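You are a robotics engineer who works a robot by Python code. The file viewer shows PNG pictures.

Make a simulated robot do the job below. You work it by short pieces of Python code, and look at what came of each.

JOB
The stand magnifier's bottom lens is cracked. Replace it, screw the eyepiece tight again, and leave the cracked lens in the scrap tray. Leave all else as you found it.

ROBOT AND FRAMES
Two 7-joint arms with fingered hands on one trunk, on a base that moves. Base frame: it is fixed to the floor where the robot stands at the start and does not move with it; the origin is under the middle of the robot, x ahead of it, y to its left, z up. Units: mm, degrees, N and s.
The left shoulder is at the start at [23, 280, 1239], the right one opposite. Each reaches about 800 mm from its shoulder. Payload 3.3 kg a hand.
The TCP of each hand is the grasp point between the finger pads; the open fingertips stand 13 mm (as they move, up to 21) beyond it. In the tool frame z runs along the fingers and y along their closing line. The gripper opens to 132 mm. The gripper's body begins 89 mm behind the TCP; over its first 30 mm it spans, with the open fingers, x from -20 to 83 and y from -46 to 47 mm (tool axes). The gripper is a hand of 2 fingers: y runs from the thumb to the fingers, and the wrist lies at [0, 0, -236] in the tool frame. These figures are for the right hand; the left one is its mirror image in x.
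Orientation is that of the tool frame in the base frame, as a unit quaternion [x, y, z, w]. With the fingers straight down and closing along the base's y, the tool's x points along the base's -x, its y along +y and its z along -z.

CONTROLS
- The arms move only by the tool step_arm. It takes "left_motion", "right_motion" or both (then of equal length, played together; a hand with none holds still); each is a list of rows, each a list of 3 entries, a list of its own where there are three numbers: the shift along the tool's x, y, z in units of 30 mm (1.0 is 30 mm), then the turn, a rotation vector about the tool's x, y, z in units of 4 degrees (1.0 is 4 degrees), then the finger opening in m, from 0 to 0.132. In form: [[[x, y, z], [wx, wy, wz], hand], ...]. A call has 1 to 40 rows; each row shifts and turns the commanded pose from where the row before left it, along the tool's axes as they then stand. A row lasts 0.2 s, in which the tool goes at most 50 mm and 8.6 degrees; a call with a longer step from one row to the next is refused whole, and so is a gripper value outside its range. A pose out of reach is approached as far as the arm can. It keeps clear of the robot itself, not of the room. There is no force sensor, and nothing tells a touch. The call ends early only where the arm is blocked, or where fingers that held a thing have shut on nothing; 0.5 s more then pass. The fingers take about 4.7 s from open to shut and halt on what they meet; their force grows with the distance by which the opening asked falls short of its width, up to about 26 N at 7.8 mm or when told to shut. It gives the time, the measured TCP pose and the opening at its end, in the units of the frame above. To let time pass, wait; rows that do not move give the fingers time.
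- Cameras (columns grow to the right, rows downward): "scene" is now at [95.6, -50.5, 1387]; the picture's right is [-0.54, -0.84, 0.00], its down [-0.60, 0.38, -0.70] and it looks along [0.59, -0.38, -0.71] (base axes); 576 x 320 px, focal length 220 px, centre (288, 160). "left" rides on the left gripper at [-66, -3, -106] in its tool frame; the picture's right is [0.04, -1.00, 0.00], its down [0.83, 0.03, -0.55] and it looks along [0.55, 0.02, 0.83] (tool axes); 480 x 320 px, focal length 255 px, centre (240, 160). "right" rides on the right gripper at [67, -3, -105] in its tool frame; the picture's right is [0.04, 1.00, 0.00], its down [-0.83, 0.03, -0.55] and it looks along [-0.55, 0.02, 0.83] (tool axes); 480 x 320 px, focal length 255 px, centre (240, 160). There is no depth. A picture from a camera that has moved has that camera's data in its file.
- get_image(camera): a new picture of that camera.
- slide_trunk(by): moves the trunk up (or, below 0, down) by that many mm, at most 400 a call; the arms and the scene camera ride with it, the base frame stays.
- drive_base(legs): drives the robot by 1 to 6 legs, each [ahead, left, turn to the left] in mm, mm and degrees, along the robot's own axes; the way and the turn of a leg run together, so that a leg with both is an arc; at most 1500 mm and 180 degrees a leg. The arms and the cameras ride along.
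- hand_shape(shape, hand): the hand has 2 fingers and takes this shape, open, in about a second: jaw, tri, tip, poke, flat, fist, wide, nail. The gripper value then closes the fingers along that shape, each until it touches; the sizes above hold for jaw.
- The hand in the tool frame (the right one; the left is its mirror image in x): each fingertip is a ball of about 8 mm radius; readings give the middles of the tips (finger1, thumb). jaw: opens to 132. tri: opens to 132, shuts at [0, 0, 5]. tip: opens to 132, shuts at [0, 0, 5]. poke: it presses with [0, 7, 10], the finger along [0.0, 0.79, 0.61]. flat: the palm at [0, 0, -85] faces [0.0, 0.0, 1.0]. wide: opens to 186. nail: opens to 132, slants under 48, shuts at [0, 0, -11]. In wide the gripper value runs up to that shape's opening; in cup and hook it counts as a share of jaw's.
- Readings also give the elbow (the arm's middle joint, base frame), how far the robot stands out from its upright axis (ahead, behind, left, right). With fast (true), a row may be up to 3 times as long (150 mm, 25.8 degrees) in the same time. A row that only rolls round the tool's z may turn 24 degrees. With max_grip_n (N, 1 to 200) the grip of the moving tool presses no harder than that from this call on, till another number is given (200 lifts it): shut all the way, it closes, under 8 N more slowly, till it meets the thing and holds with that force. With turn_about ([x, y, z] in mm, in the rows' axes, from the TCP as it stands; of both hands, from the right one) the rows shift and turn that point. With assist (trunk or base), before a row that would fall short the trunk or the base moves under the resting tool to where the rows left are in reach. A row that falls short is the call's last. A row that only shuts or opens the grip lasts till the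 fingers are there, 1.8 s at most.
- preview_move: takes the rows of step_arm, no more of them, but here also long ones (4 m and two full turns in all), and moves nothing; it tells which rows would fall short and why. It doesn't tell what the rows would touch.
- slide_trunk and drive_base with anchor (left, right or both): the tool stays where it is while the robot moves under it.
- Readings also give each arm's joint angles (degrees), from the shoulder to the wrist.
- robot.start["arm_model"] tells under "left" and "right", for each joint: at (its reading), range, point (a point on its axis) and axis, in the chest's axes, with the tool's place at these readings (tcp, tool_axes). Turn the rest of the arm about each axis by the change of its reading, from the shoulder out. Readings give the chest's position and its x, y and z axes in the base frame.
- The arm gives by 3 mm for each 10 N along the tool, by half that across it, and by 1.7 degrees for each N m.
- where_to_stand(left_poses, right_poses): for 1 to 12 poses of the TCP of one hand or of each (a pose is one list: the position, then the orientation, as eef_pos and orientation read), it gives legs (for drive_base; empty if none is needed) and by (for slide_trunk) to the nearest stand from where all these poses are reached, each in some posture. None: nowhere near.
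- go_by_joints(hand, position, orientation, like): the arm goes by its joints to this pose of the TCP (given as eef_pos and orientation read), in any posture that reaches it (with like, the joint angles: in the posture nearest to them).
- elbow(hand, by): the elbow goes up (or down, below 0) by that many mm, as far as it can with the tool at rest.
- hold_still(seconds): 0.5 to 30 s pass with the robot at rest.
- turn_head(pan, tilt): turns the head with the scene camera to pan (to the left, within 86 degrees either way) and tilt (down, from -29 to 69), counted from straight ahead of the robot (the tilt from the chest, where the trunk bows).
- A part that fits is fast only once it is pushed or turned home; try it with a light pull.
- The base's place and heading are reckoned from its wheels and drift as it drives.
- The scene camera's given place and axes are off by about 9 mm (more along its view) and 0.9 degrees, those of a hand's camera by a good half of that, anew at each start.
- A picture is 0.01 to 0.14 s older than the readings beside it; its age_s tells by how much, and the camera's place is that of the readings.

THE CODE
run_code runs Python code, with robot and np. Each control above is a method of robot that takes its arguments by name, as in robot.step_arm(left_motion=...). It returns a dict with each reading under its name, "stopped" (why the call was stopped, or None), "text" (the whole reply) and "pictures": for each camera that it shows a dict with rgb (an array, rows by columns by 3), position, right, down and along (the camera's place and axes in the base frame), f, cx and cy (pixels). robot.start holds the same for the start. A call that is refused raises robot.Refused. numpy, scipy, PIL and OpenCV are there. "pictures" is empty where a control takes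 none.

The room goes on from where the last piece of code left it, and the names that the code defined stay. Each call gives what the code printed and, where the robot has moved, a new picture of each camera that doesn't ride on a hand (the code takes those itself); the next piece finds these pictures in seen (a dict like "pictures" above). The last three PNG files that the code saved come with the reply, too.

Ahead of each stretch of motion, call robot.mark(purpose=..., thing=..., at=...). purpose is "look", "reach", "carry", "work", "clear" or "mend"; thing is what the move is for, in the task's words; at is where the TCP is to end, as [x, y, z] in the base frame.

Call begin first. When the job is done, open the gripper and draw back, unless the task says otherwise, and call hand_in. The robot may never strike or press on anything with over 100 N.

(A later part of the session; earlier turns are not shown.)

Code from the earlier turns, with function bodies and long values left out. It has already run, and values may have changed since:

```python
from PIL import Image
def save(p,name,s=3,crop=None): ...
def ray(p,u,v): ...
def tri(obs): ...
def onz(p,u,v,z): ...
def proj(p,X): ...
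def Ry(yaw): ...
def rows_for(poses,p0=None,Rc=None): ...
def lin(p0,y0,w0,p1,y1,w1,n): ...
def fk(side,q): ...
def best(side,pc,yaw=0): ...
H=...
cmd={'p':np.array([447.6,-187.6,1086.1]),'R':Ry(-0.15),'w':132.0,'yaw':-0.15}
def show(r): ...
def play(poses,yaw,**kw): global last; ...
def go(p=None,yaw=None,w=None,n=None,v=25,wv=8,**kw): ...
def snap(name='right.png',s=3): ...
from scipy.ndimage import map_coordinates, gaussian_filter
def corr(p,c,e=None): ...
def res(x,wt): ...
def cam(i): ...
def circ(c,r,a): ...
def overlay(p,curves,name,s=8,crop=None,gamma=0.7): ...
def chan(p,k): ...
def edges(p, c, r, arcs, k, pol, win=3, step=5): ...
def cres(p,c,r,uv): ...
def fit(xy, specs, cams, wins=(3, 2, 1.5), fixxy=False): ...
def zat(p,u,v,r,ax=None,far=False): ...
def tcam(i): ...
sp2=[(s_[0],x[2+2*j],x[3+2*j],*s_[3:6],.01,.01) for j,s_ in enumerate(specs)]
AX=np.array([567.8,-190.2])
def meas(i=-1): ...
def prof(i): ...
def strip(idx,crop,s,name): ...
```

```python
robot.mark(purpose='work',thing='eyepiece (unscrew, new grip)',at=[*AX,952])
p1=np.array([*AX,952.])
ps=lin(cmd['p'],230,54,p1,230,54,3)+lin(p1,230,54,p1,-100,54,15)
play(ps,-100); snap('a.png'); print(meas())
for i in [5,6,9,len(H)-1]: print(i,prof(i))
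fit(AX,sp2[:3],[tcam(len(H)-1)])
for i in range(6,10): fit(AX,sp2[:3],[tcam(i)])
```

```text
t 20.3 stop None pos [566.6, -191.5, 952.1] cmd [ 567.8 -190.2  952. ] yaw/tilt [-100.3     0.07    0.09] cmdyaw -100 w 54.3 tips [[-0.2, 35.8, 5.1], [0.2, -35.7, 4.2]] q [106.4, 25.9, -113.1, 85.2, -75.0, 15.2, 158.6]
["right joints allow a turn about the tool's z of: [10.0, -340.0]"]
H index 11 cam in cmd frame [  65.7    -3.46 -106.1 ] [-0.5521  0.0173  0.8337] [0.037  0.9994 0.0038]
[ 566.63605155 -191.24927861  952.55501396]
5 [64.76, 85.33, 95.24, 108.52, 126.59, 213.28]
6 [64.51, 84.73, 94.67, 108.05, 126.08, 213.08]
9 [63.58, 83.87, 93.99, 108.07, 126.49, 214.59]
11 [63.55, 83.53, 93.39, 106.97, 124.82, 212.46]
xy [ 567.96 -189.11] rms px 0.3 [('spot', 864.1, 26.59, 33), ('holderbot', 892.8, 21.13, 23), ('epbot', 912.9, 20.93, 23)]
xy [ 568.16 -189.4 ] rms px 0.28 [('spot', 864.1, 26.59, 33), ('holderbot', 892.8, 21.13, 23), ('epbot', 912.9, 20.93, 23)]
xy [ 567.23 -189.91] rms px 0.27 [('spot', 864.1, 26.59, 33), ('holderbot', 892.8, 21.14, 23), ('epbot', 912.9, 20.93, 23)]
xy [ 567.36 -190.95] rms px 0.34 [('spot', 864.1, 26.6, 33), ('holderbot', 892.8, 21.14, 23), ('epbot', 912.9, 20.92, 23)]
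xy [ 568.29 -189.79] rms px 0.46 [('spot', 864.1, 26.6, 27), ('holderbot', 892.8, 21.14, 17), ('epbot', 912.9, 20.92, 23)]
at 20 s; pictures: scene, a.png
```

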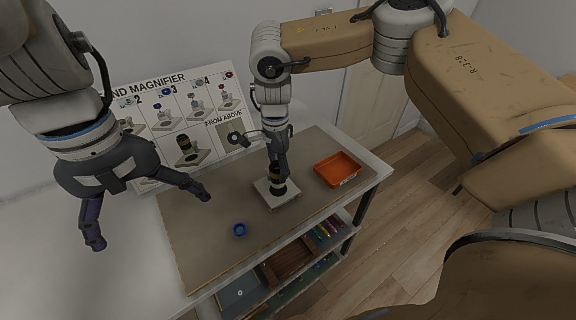

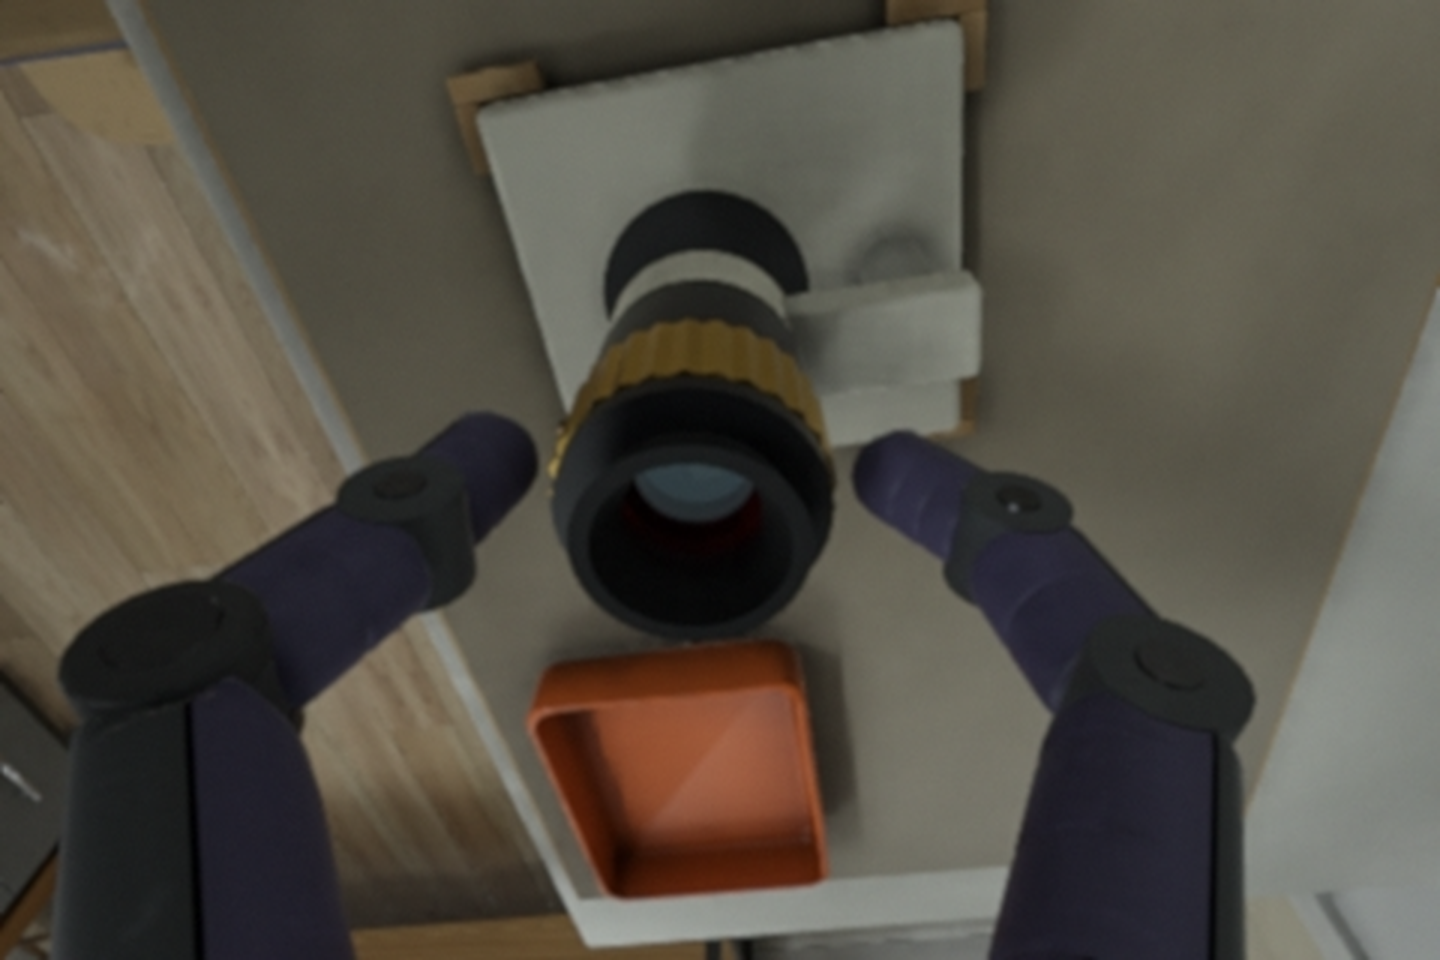

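```python
go([AX[0],AX[1]+0.2,951.6],None,0,n=1); snap('a.png'); print(prof(len(H)-1))
robot.mark(purpose='work',thing='eyepiece (unscrew)',at=[*AX,955])
go([*AX,953.8],65,0,n=10); snap('a.png'); print(prof(len(H)-1))
strip([6,len(H)-2,len(H)-1],(190,55,280,200),6,'b.png')
```

```text
t 21.4 stop None pos [565.8, -190.5, 949.9] cmd [ 567.8 -190.   951.6] yaw/tilt [-99.9    0.16   0.01] cmdyaw -100 w 40.6 tips [[-0.5, 27.6, 5.0], [-0.2, -27.9, 4.1]] q [106.2, 25.7, -113.1, 85.0, -74.9, 15.1, 158.4]
["right joints allow a turn about the tool's z of: [10.0, -340.0]"]
H index 12 cam in cmd frame [  64.82   -3.81 -104.5 ] [-0.5513  0.0212  0.834 ] [0.0435 0.999  0.0035]
[65.47, 85.59, 95.54, 109.79, 128.07, 212.88]
t 23.9 stop None pos [567.2, -191.6, 952.2] cmd [ 567.8 -190.2  953.8] yaw/tilt [65.19  0.16  0.03] cmdyaw 65 w 39.7 tips [[-0.5, 27.6, 5.0], [0.0, -27.2, 4.2]] q [113.7, 22.8, -126.5, 88.2, -63.3, 21.7, -1.4]
["right joints allow a turn about the tool's z of: [180.0, -180.0]"]
H index 13 cam in cmd frame [  66.59   -4.13 -104.  ] [-0.5523  0.0276  0.8332] [ 0.0436  0.9991 -0.0042]
[64.73, 84.84, 95.04, 109.2, 127.74, 215.47]
at 24 s; pictures: scene, a.png, b.png
```

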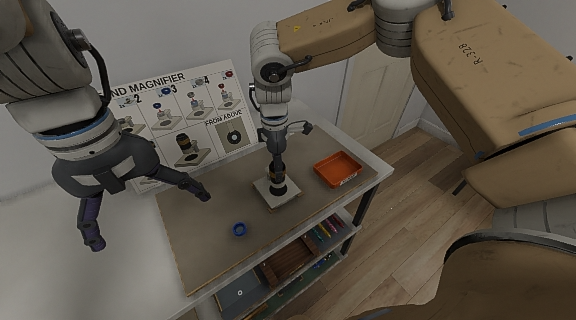

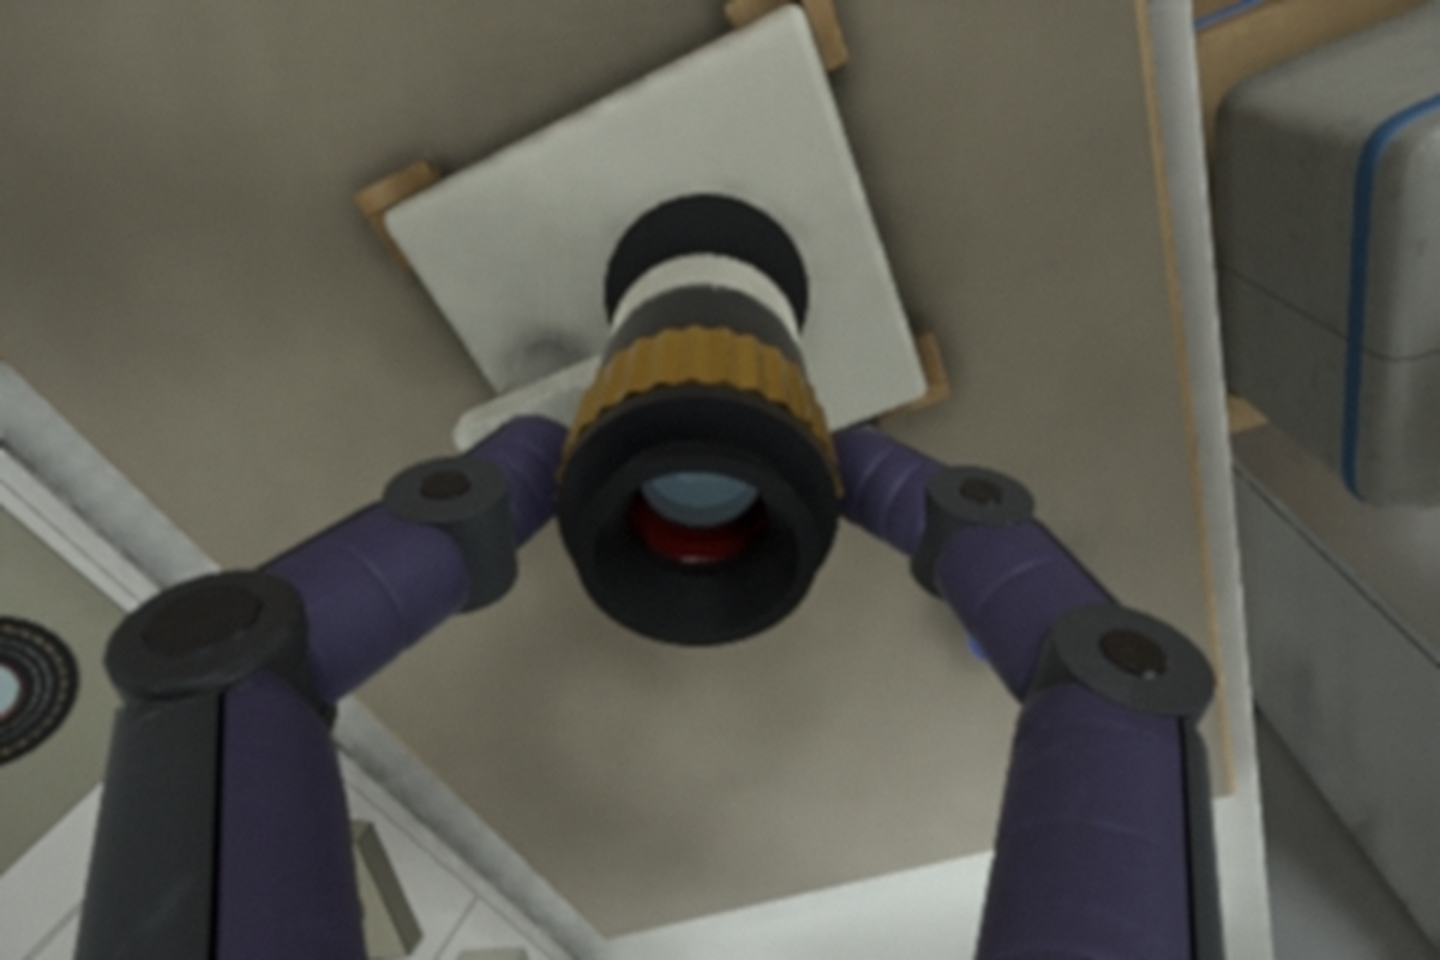

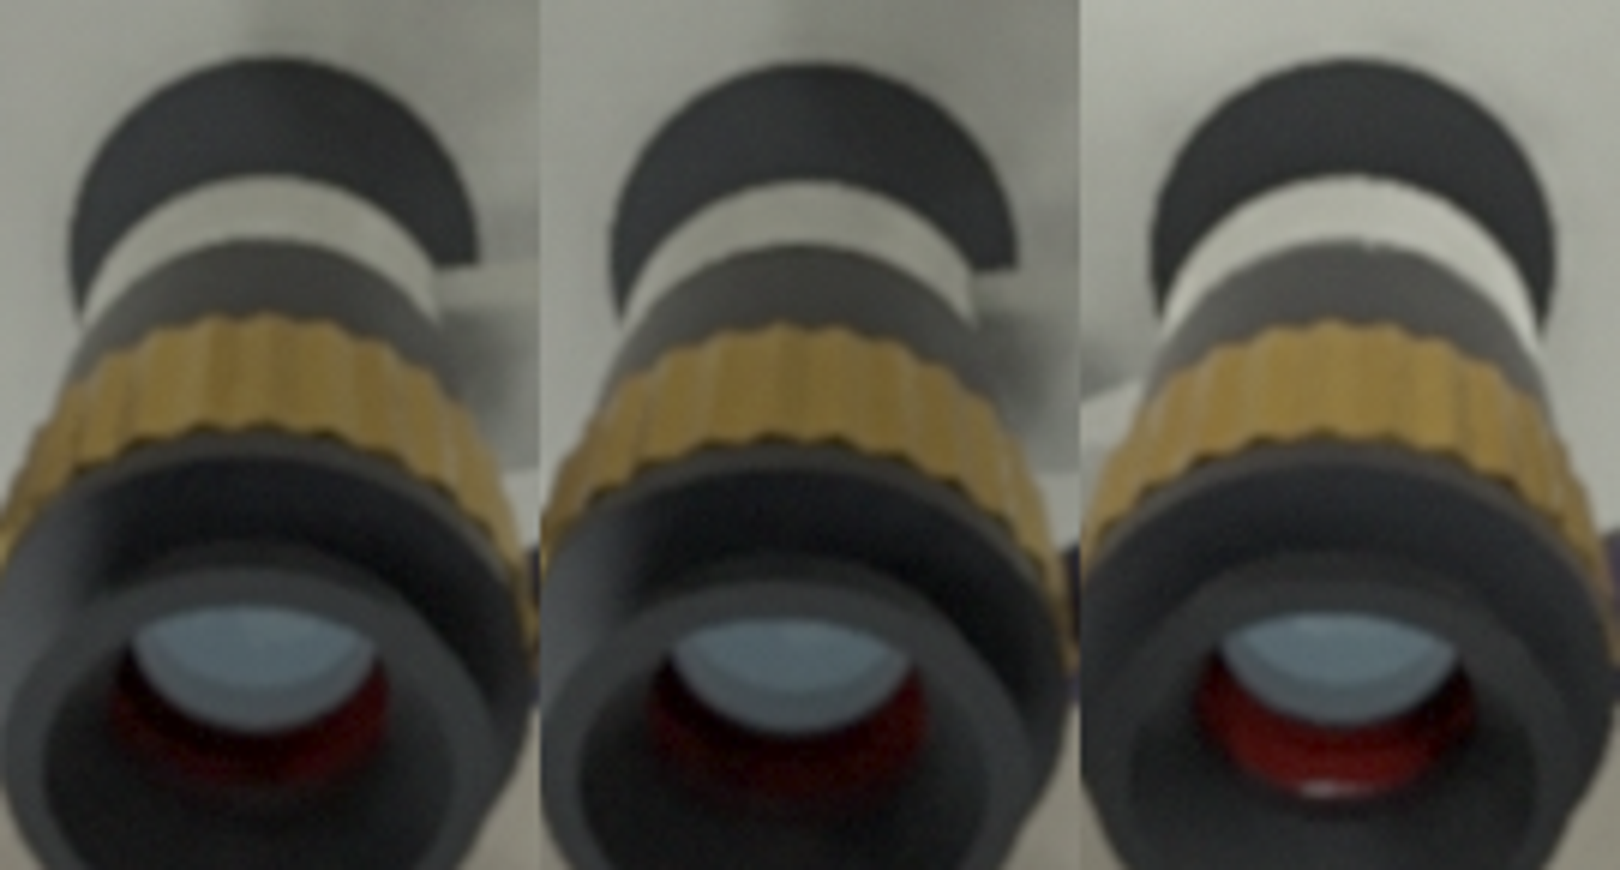

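```python
go([*AX,956.2],230,0,n=10); snap('a.png'); print(prof(len(H)-1))
strip([6,len(H)-2,len(H)-1],(190,55,280,200),6,'b.png')
```

```text
t 26.2 stop None pos [565.8, -191.3, 953.6] cmd [ 567.8 -190.2  956.2] yaw/tilt [-129.59    0.15    0.31] cmdyaw 230 w 39.4 tips [[-0.5, 27.6, 5.0], [0.1, -28.2, 4.2]] q [116.4, 21.5, -131.8, 90.0, -57.8, 23.5, -163.8]
["right joints allow a turn about the tool's z of: [340.0, -10.0]"]
H index 14 cam in cmd frame [  65.02   -3.26 -101.6 ] [-0.5496  0.0218  0.8351] [0.0448 0.9991 0.0035]
[64.78, 84.74, 94.51, 108.85, 126.88, 214.68]
at 26 s; pictures: scene, a.png, b.png
```

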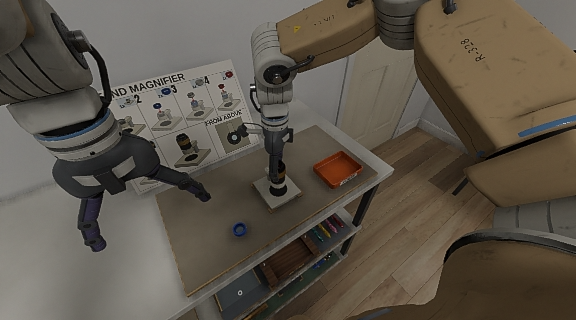

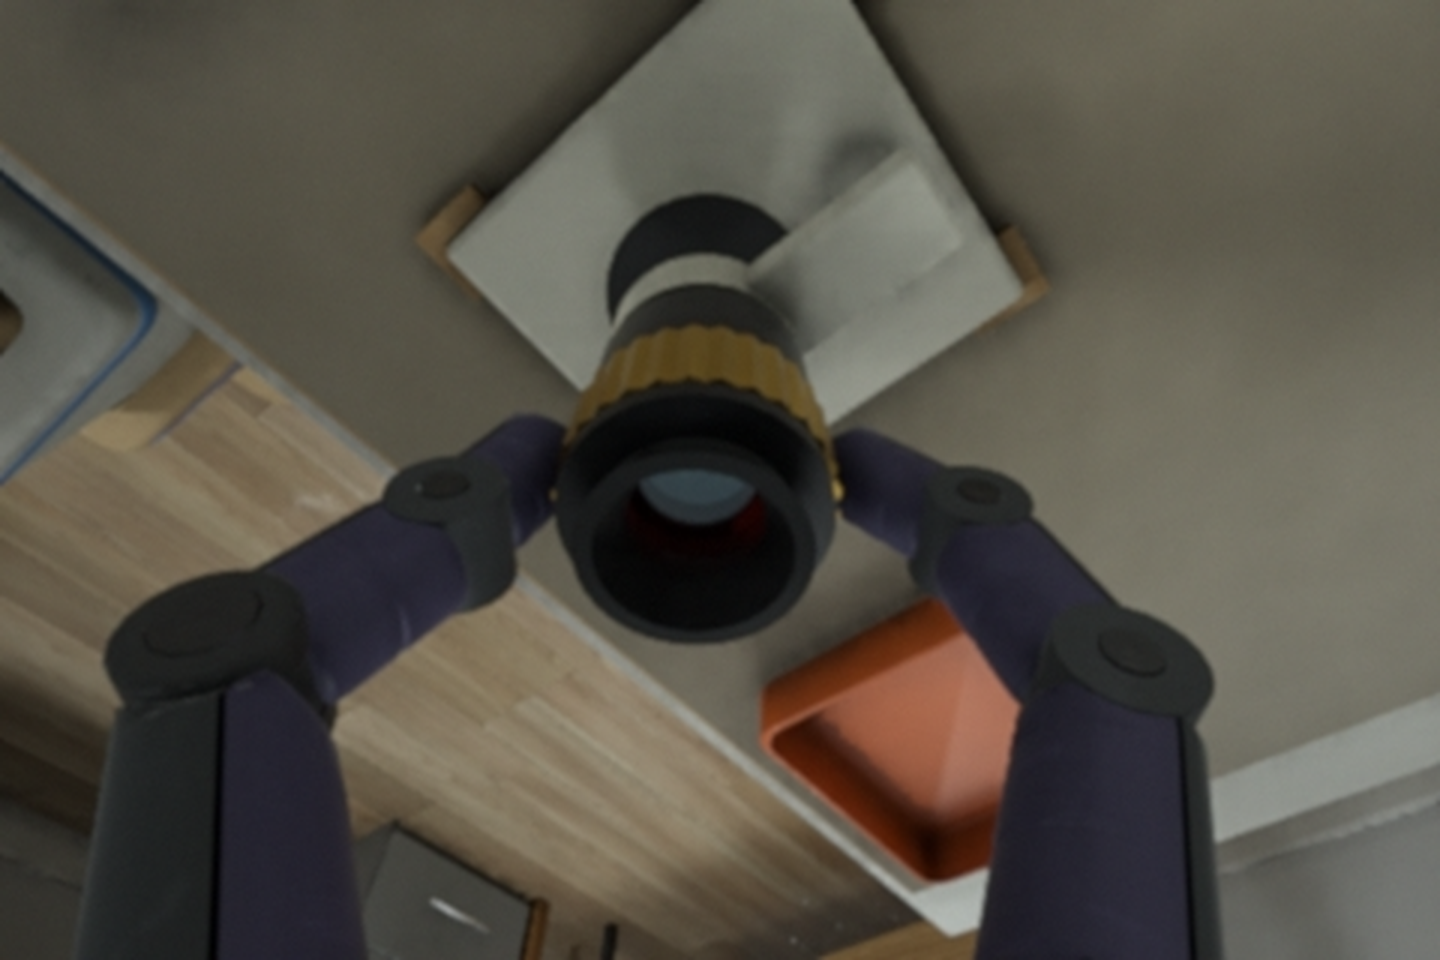

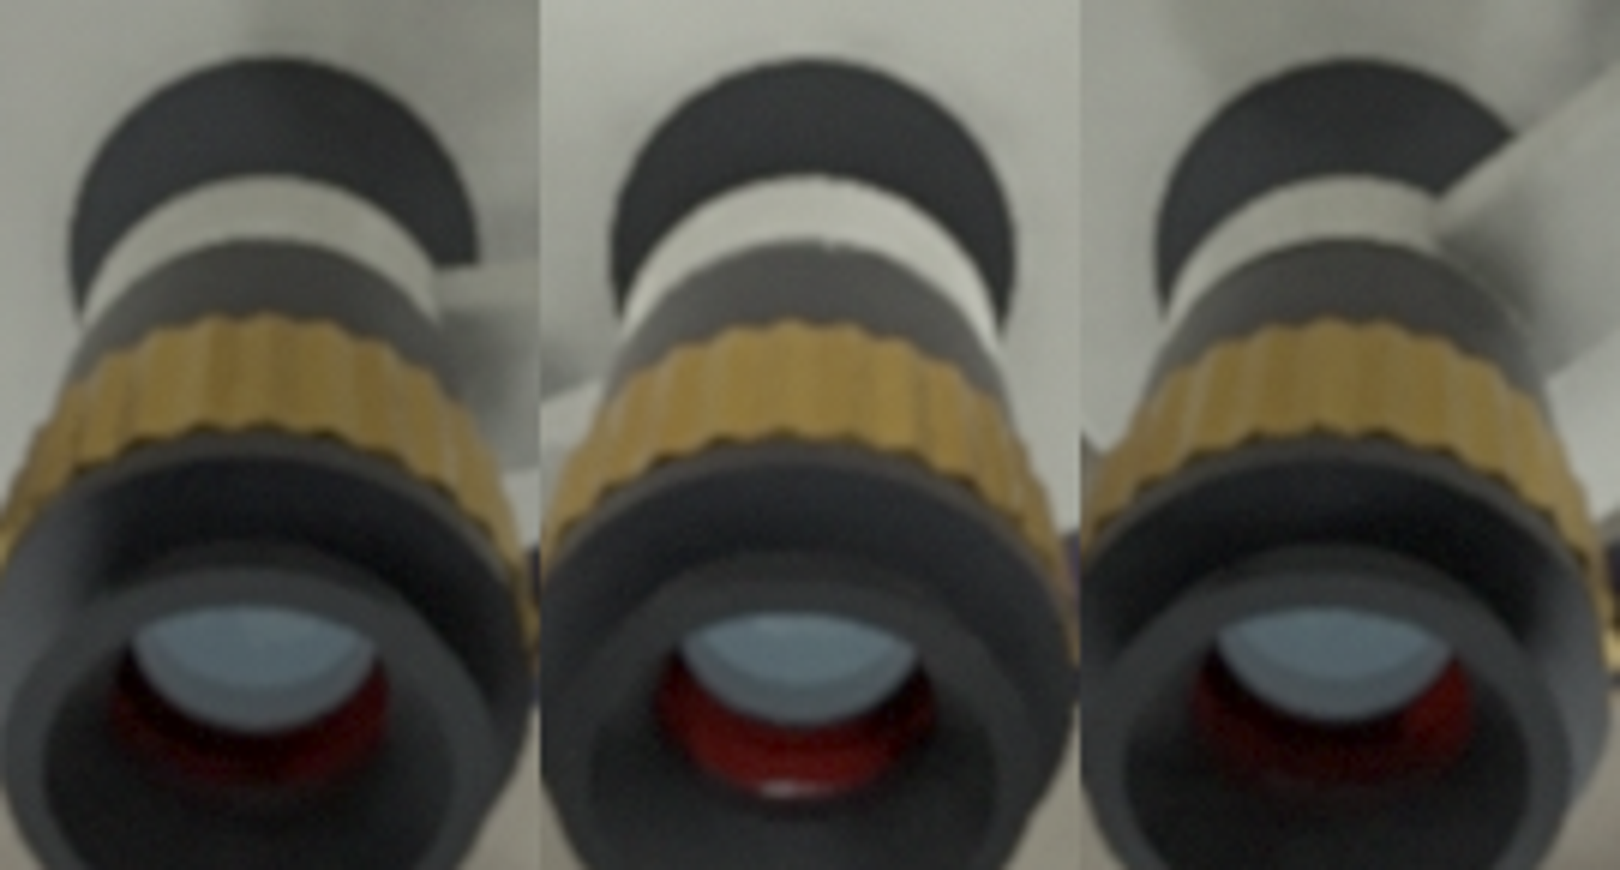

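```python
go([*AX,959.2],230,0,n=2); snap('a.png'); print(prof(len(H)-1))
strip([9,len(H)-2,len(H)-1],(190,55,280,200),6,'b.png')
```

```text
t 26.9 stop None pos [567.6, -191.1, 955.0] cmd [ 567.8 -190.2  959.2] yaw/tilt [-129.84    0.04    0.36] cmdyaw 230 w 39.2 tips [[-0.5, 27.6, 5.0], [-0.1, -27.1, 4.2]] q [116.7, 21.6, -131.7, 89.9, -58.0, 23.8, -163.7]
["right joints allow a turn about the tool's z of: [340.0, -10.0]"]
H index 15 cam in cmd frame [  64.58   -0.67 -101.5 ] [-0.55    0.0192  0.835 ] [0.0424 0.9991 0.005 ]
[65.44, 84.81, 94.47, 108.35, 126.23, 213.92]
at 27 s; pictures: scene, a.png, b.png
```

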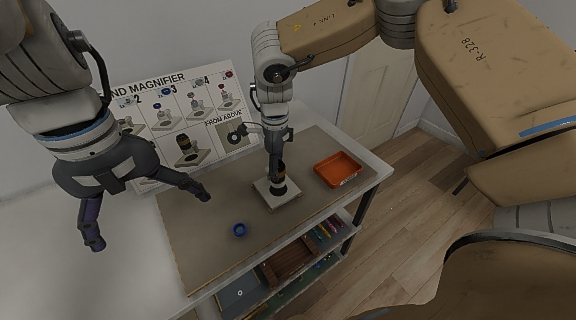

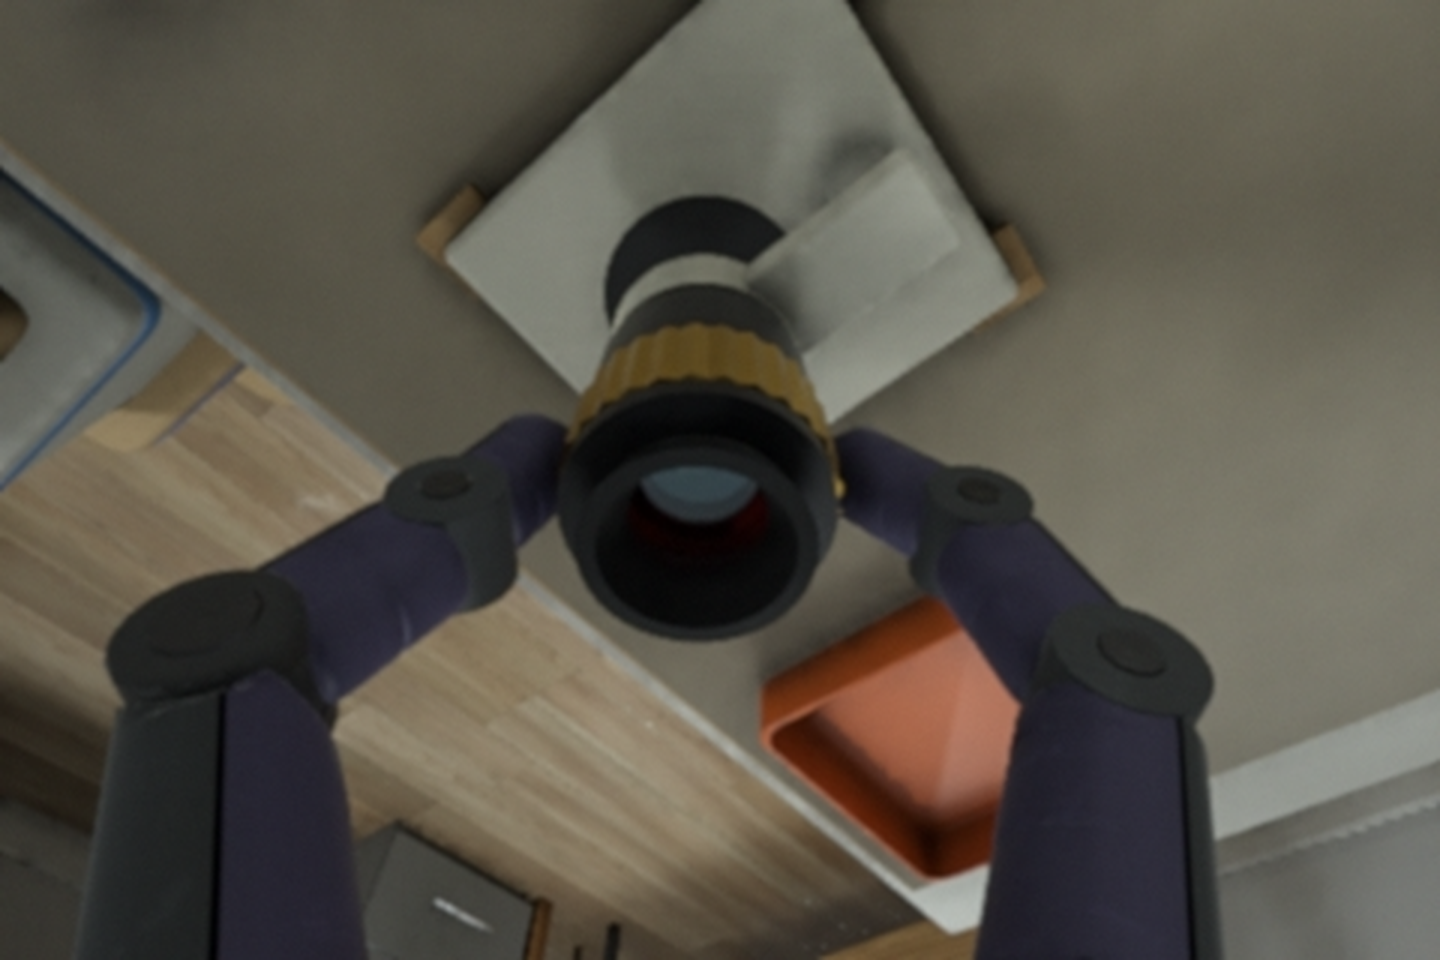

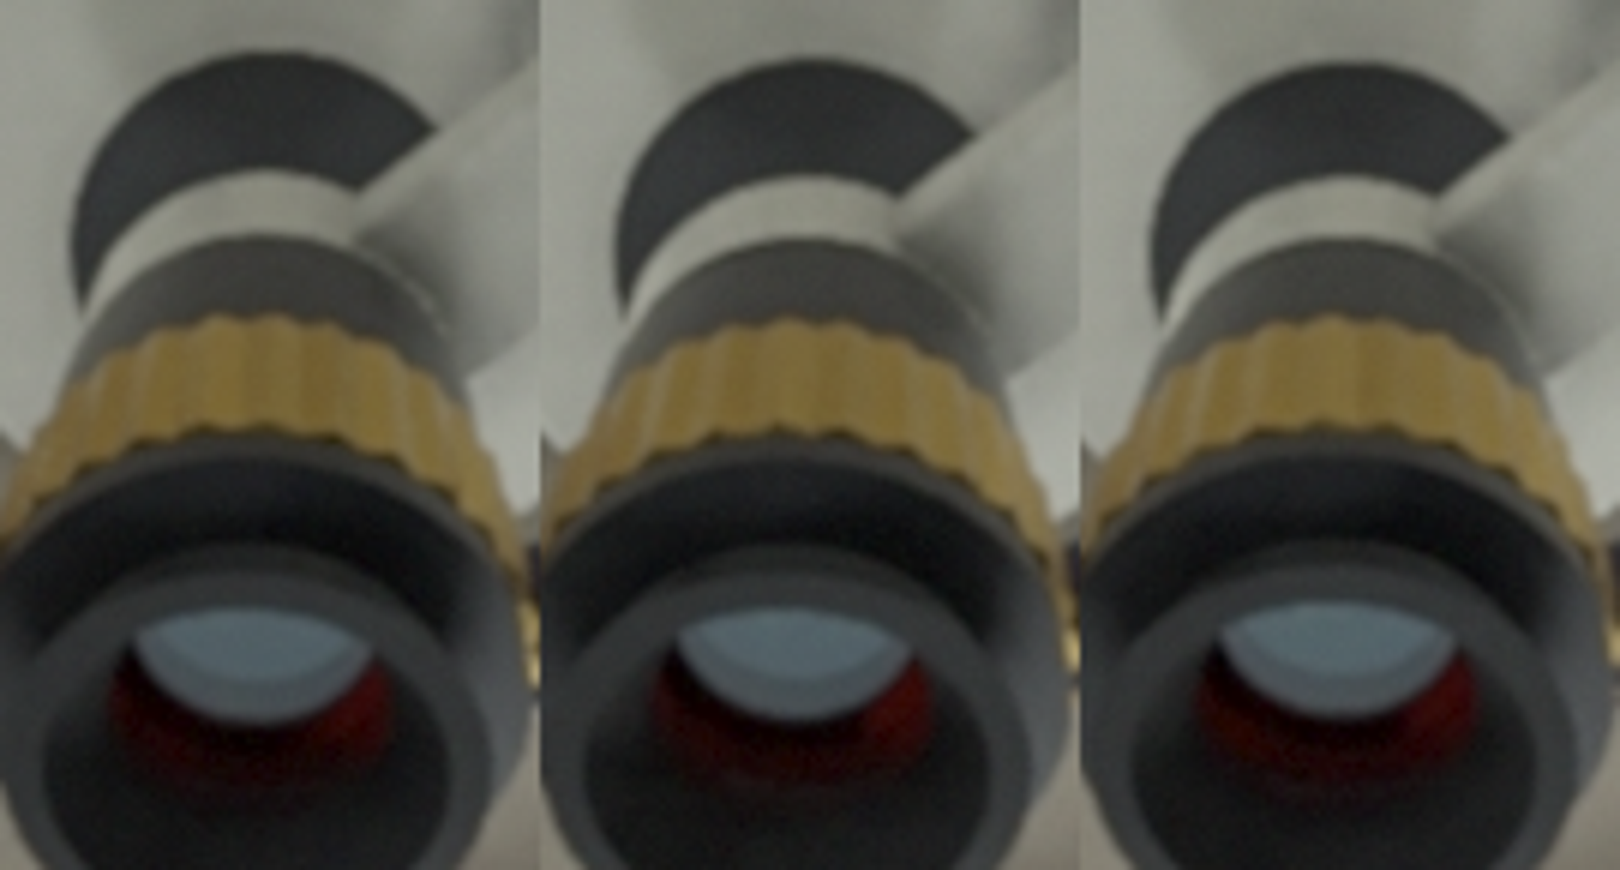

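```python
robot.mark(purpose='work',thing='eyepiece (unscrew, new grip)',at=[*AX,953.5])
p1=np.array([*AX,953.5])
ps=lin(cmd['p'],230,0,p1,230,0,2)+lin(p1,230,54,p1,230,54,1)+lin(p1,230,54,p1,-100,54,15)
play(ps,-100); snap('a.png'); print(prof(len(H)-1))
go(None,None,0,n=1); snap('a.png'); print(prof(len(H)-1))
robot.mark(purpose='work',thing='eyepiece (unscrew)',at=[*AX,957])
go([*AX,956.3],30,0,n=8); snap('a.png'); print(prof(len(H)-1))
strip([6,len(H)-2,len(H)-1],(190,55,280,200),6,'b.png')
```

```text
t 31.6 stop None pos [567.3, -191.3, 951.4] cmd [ 567.8 -190.2  953.5] yaw/tilt [-99.98   0.15   0.18] cmdyaw -100 w 53.7 tips [[0.3, 35.2, 5.3], [0.2, -35.0, 5.1]] q [107.3, 25.9, -114.1, 85.7, -74.1, 15.9, 158.8]
["right joints allow a turn about the tool's z of: [10.0, -340.0]"]
H index 16 cam in cmd frame [  64.54   -3.66 -104.8 ] [-0.5495  0.0206  0.8352] [0.0413 0.9991 0.0025]
[63.91, 83.7, 93.46, 107.46, 125.49, 212.19]
t 32.9 stop None pos [565.6, -192.8, 951.2] cmd [ 567.8 -190.2  953.5] yaw/tilt [-99.49   0.06   0.25] cmdyaw -100 w 41.0 tips [[0.5, 28.0, 4.9], [0.8, -27.7, 4.2]] q [107.2, 25.9, -114.1, 85.8, -74.0, 15.8, 158.6]
["right joints allow a turn about the tool's z of: [10.0, -340.0]"]
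H index 17 cam in cmd frame [  64.79   -3.4  -104.4 ] [-0.5493  0.0225  0.8353] [0.0487 0.9987 0.005 ]
[64.46, 84.47, 94.12, 108.29, 126.27, 212.32]
t 34.9 stop None pos [567.4, -190.9, 953.8] cmd [ 567.8 -190.2  956.3] yaw/tilt [30.27 -0.16  0.28] cmdyaw 30 w 40.1 tips [[0.5, 28.0, 4.9], [-0.2, -27.2, 3.8]] q [114.2, 23.1, -127.2, 89.1, -62.3, 21.5, 34.1]
["right joints allow a turn about the tool's z of: [140.0, -210.0]"]
H index 18 cam in cmd frame [  67.64   -3.56 -103.1 ] [-0.5559  0.0291  0.8307] [ 0.0441  0.9991 -0.0056]
[63.52, 83.45, 93.45, 108.09, 126.23, 213.71]
at 35 s; pictures: scene, a.png, b.png
```

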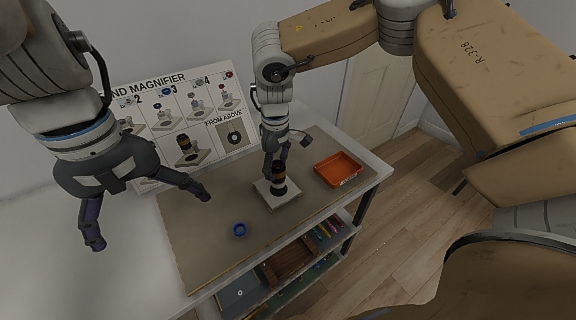

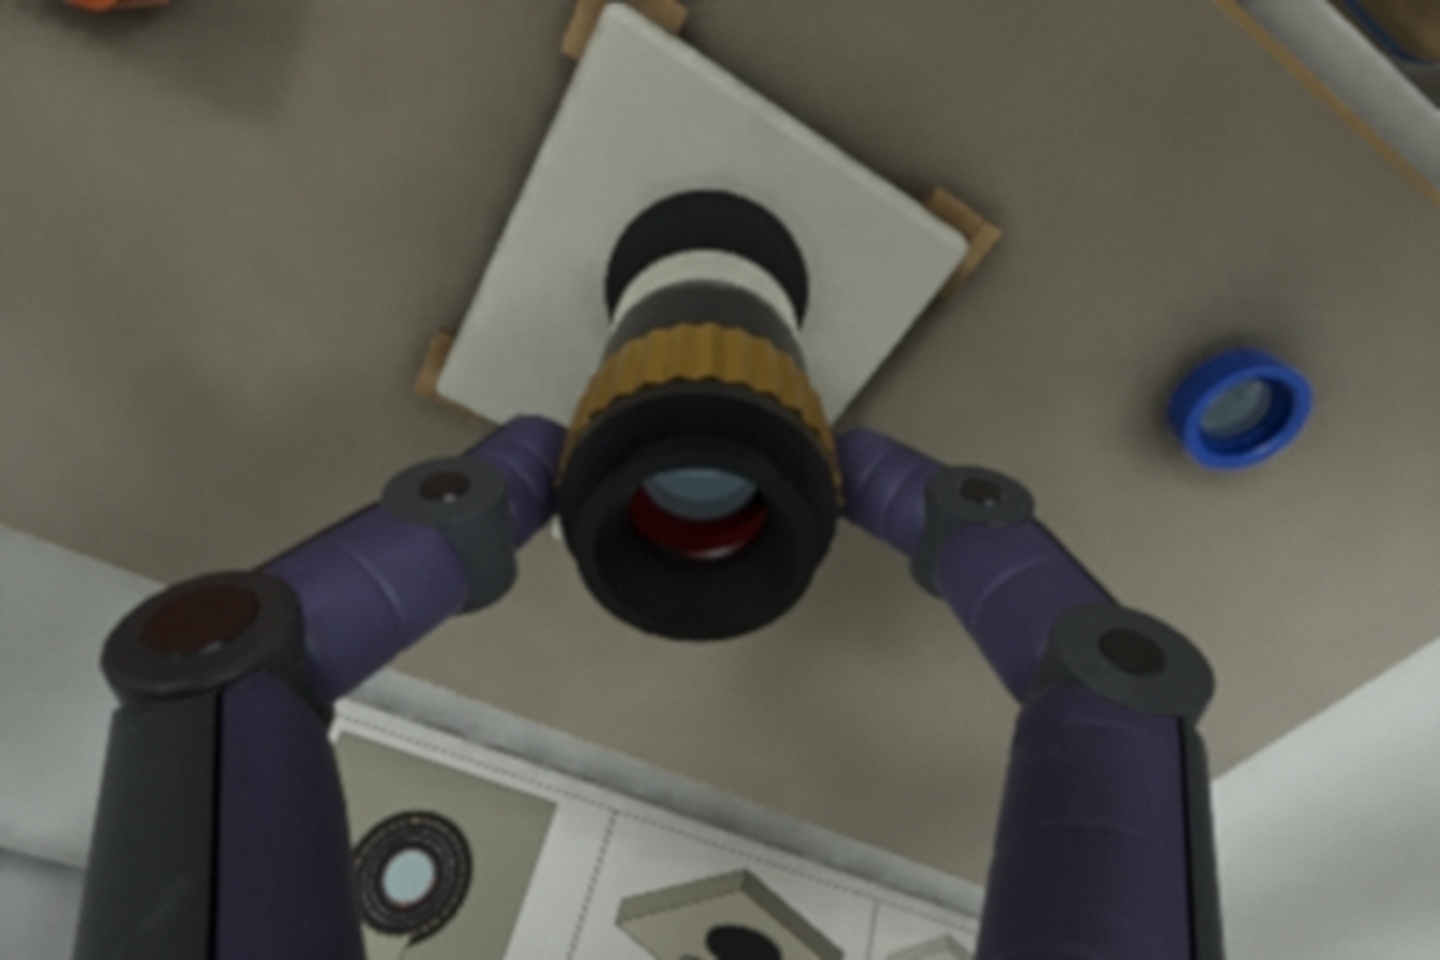

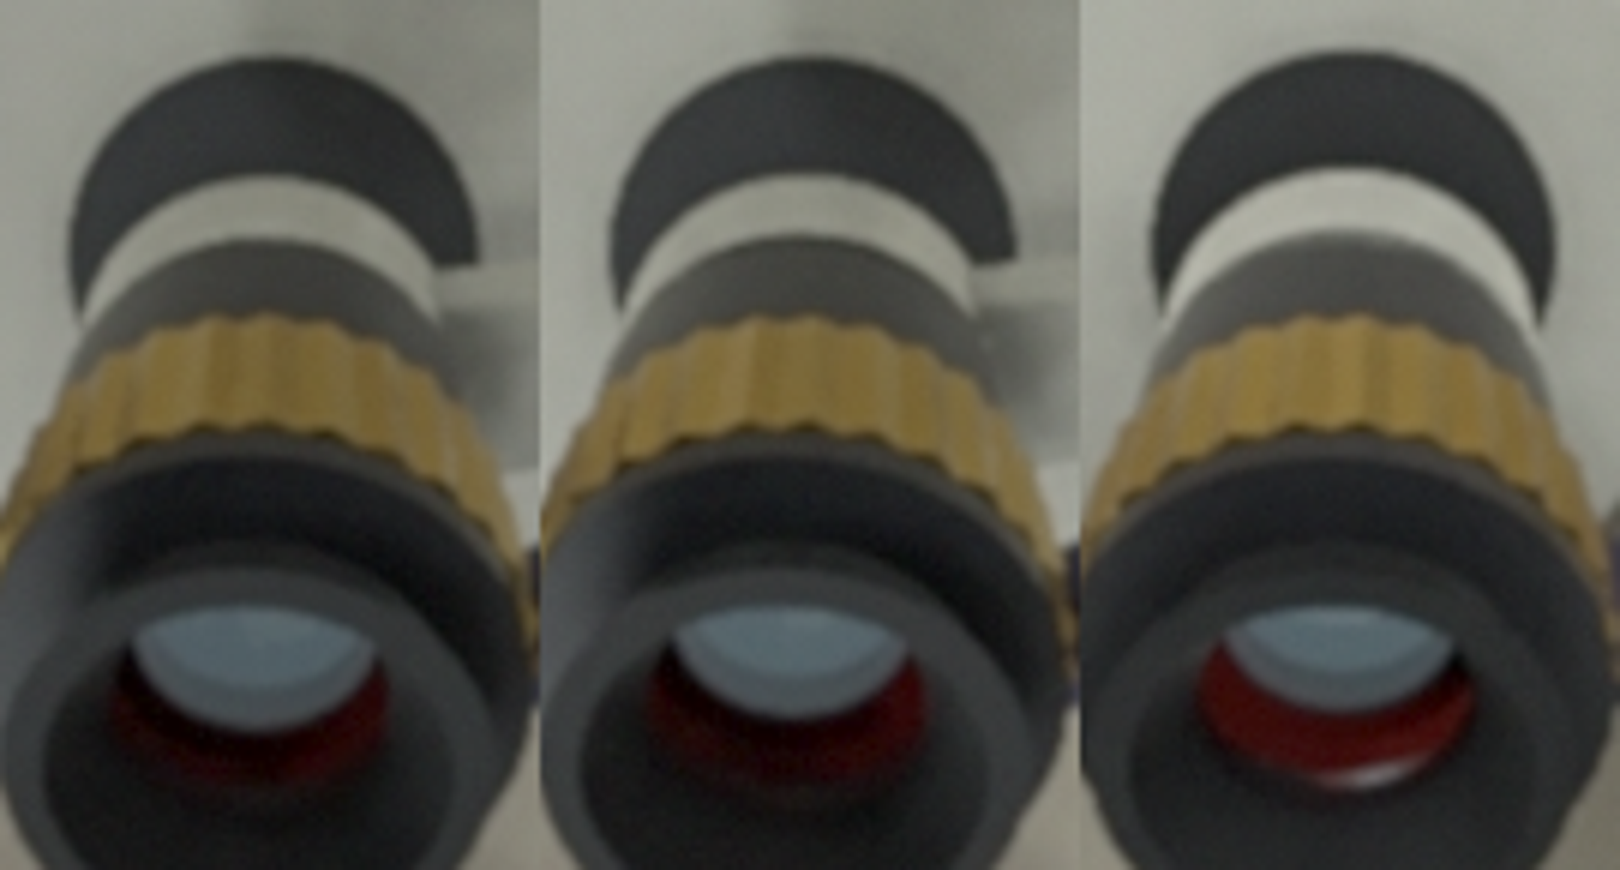

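```python
def rise(i):
    p=H[i]['pic'];g=gaussian_filter(p['rgb'][...,2].astype(float),.6)
    out=[]
    for v0,pol in [(157,1),(174,-1)]:
        col=g[:,229:237].mean(1);vs=np.arange(v0-7,v0+7,.02);v=map_coordinates(col,[vs-.5],order=3);d=np.gradient(v)*pol;w=np.clip(d-.5*d.max(),0,None);out.append(round(float((w*vs).sum()/w.sum()),2))
    return out,round(out[1]-out[0],2)
for i,ang in zip(range(5,19),[0,0,90,203,330,330,330,330,495,660,660,660,660,790]): print(i,ang,rise(i),np.round(meas(i),1),H[i]['cp'][2])
save(seen['scene'],'a.png',12,(240,140,320,220))
strip([6,18],(190,75,280,135),9,'b.png')
```

```text
5 0 ([156.78, 176.58], 19.8) [ 566.  -191.2  950.5] 950.3
6 0 ([156.49, 176.36], 19.87) [ 566.4 -191.6  950.5] 950.3
7 90 ([155.84, 174.92], 19.08) [ 567.8 -191.8  950.9] 950.9
8 203 ([157.12, 175.62], 18.5) [ 567.3 -189.6  951. ] 951.7
9 330 ([156.82, 175.02], 18.2) [ 566.5 -190.4  952. ] 952.5
10 330 ([155.78, 174.4], 18.62) [ 566.5 -190.9  952.6] 955.0
11 330 ([154.86, 173.78], 18.92) [ 566.6 -191.2  952.6] 952.0
12 330 ([158.61, 176.62], 18.01) [ 566.1 -191.1  950.5] 951.6
13 495 ([157.61, 175.36], 17.75) [ 567.8 -191.   952.5] 953.8
14 660 ([156.79, 174.58], 17.79) [ 566.2 -191.2  953.1] 956.2
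15 660 ([155.66, 173.84], 18.18) [ 567.9 -192.   955.2] 959.2
16 660 ([155.45, 173.32], 17.87) [ 566.9 -191.6  952.3] 953.5
17 660 ([156.51, 174.25], 17.74) [ 566.6 -192.3  951.9] 953.5
18 790 ([156.39, 173.17], 16.78) [ 567.4 -190.6  954.3] 956.3
at 35 s; pictures: a.png, b.png
```

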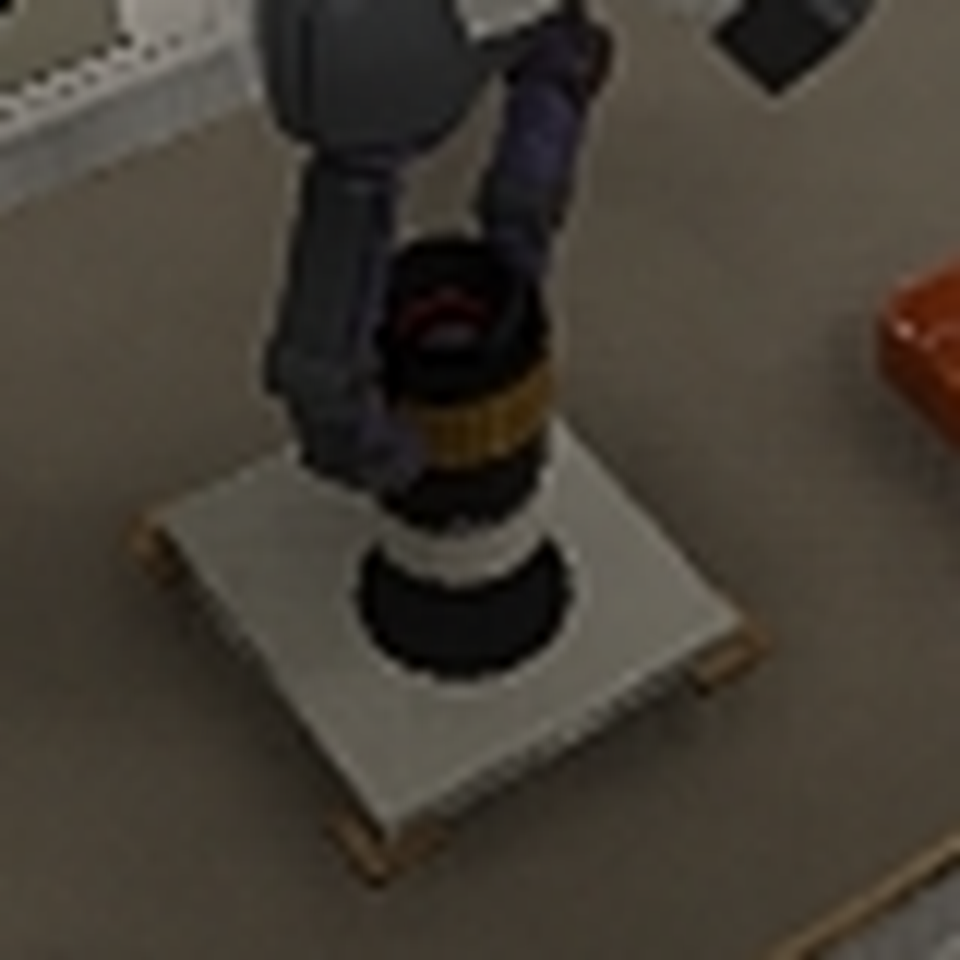

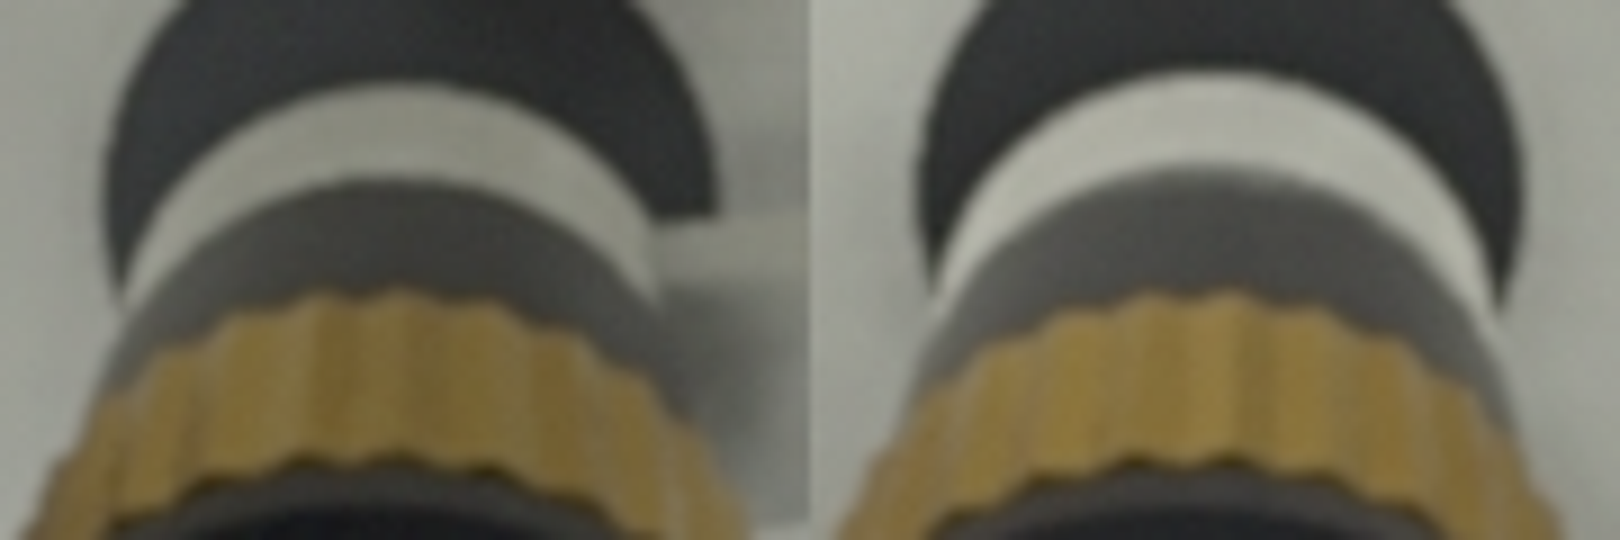

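```python
go([*AX,959],103,0,n=5); snap('a.png'); print(prof(len(H)-1),rise(len(H)-1))
strip([8,len(H)-2,len(H)-1],(190,55,280,200),6,'b.png')
```

```text
t 36.3 stop None pos [567.9, -190.4, 954.7] cmd [ 567.8 -190.2  959. ] yaw/tilt [103.24   0.16  -0.02] cmdyaw 103 w 40.1 tips [[0.5, 28.0, 4.9], [-0.2, -27.2, 3.8]] q [113.2, 23.2, -125.0, 88.0, -64.9, 21.1, -40.0]
["right joints allow a turn about the tool's z of: [220.0, -140.0]"]
H index 19 cam in cmd frame [  66.91   -3.54 -101.9 ] [-0.5516  0.0256  0.8337] [ 0.0437  0.999  -0.0018]
[65.23, 84.43, 93.94, 107.86, 125.16, 213.35] ([154.67, 172.7], 18.03)
at 36 s; pictures: scene, a.png, b.png
```

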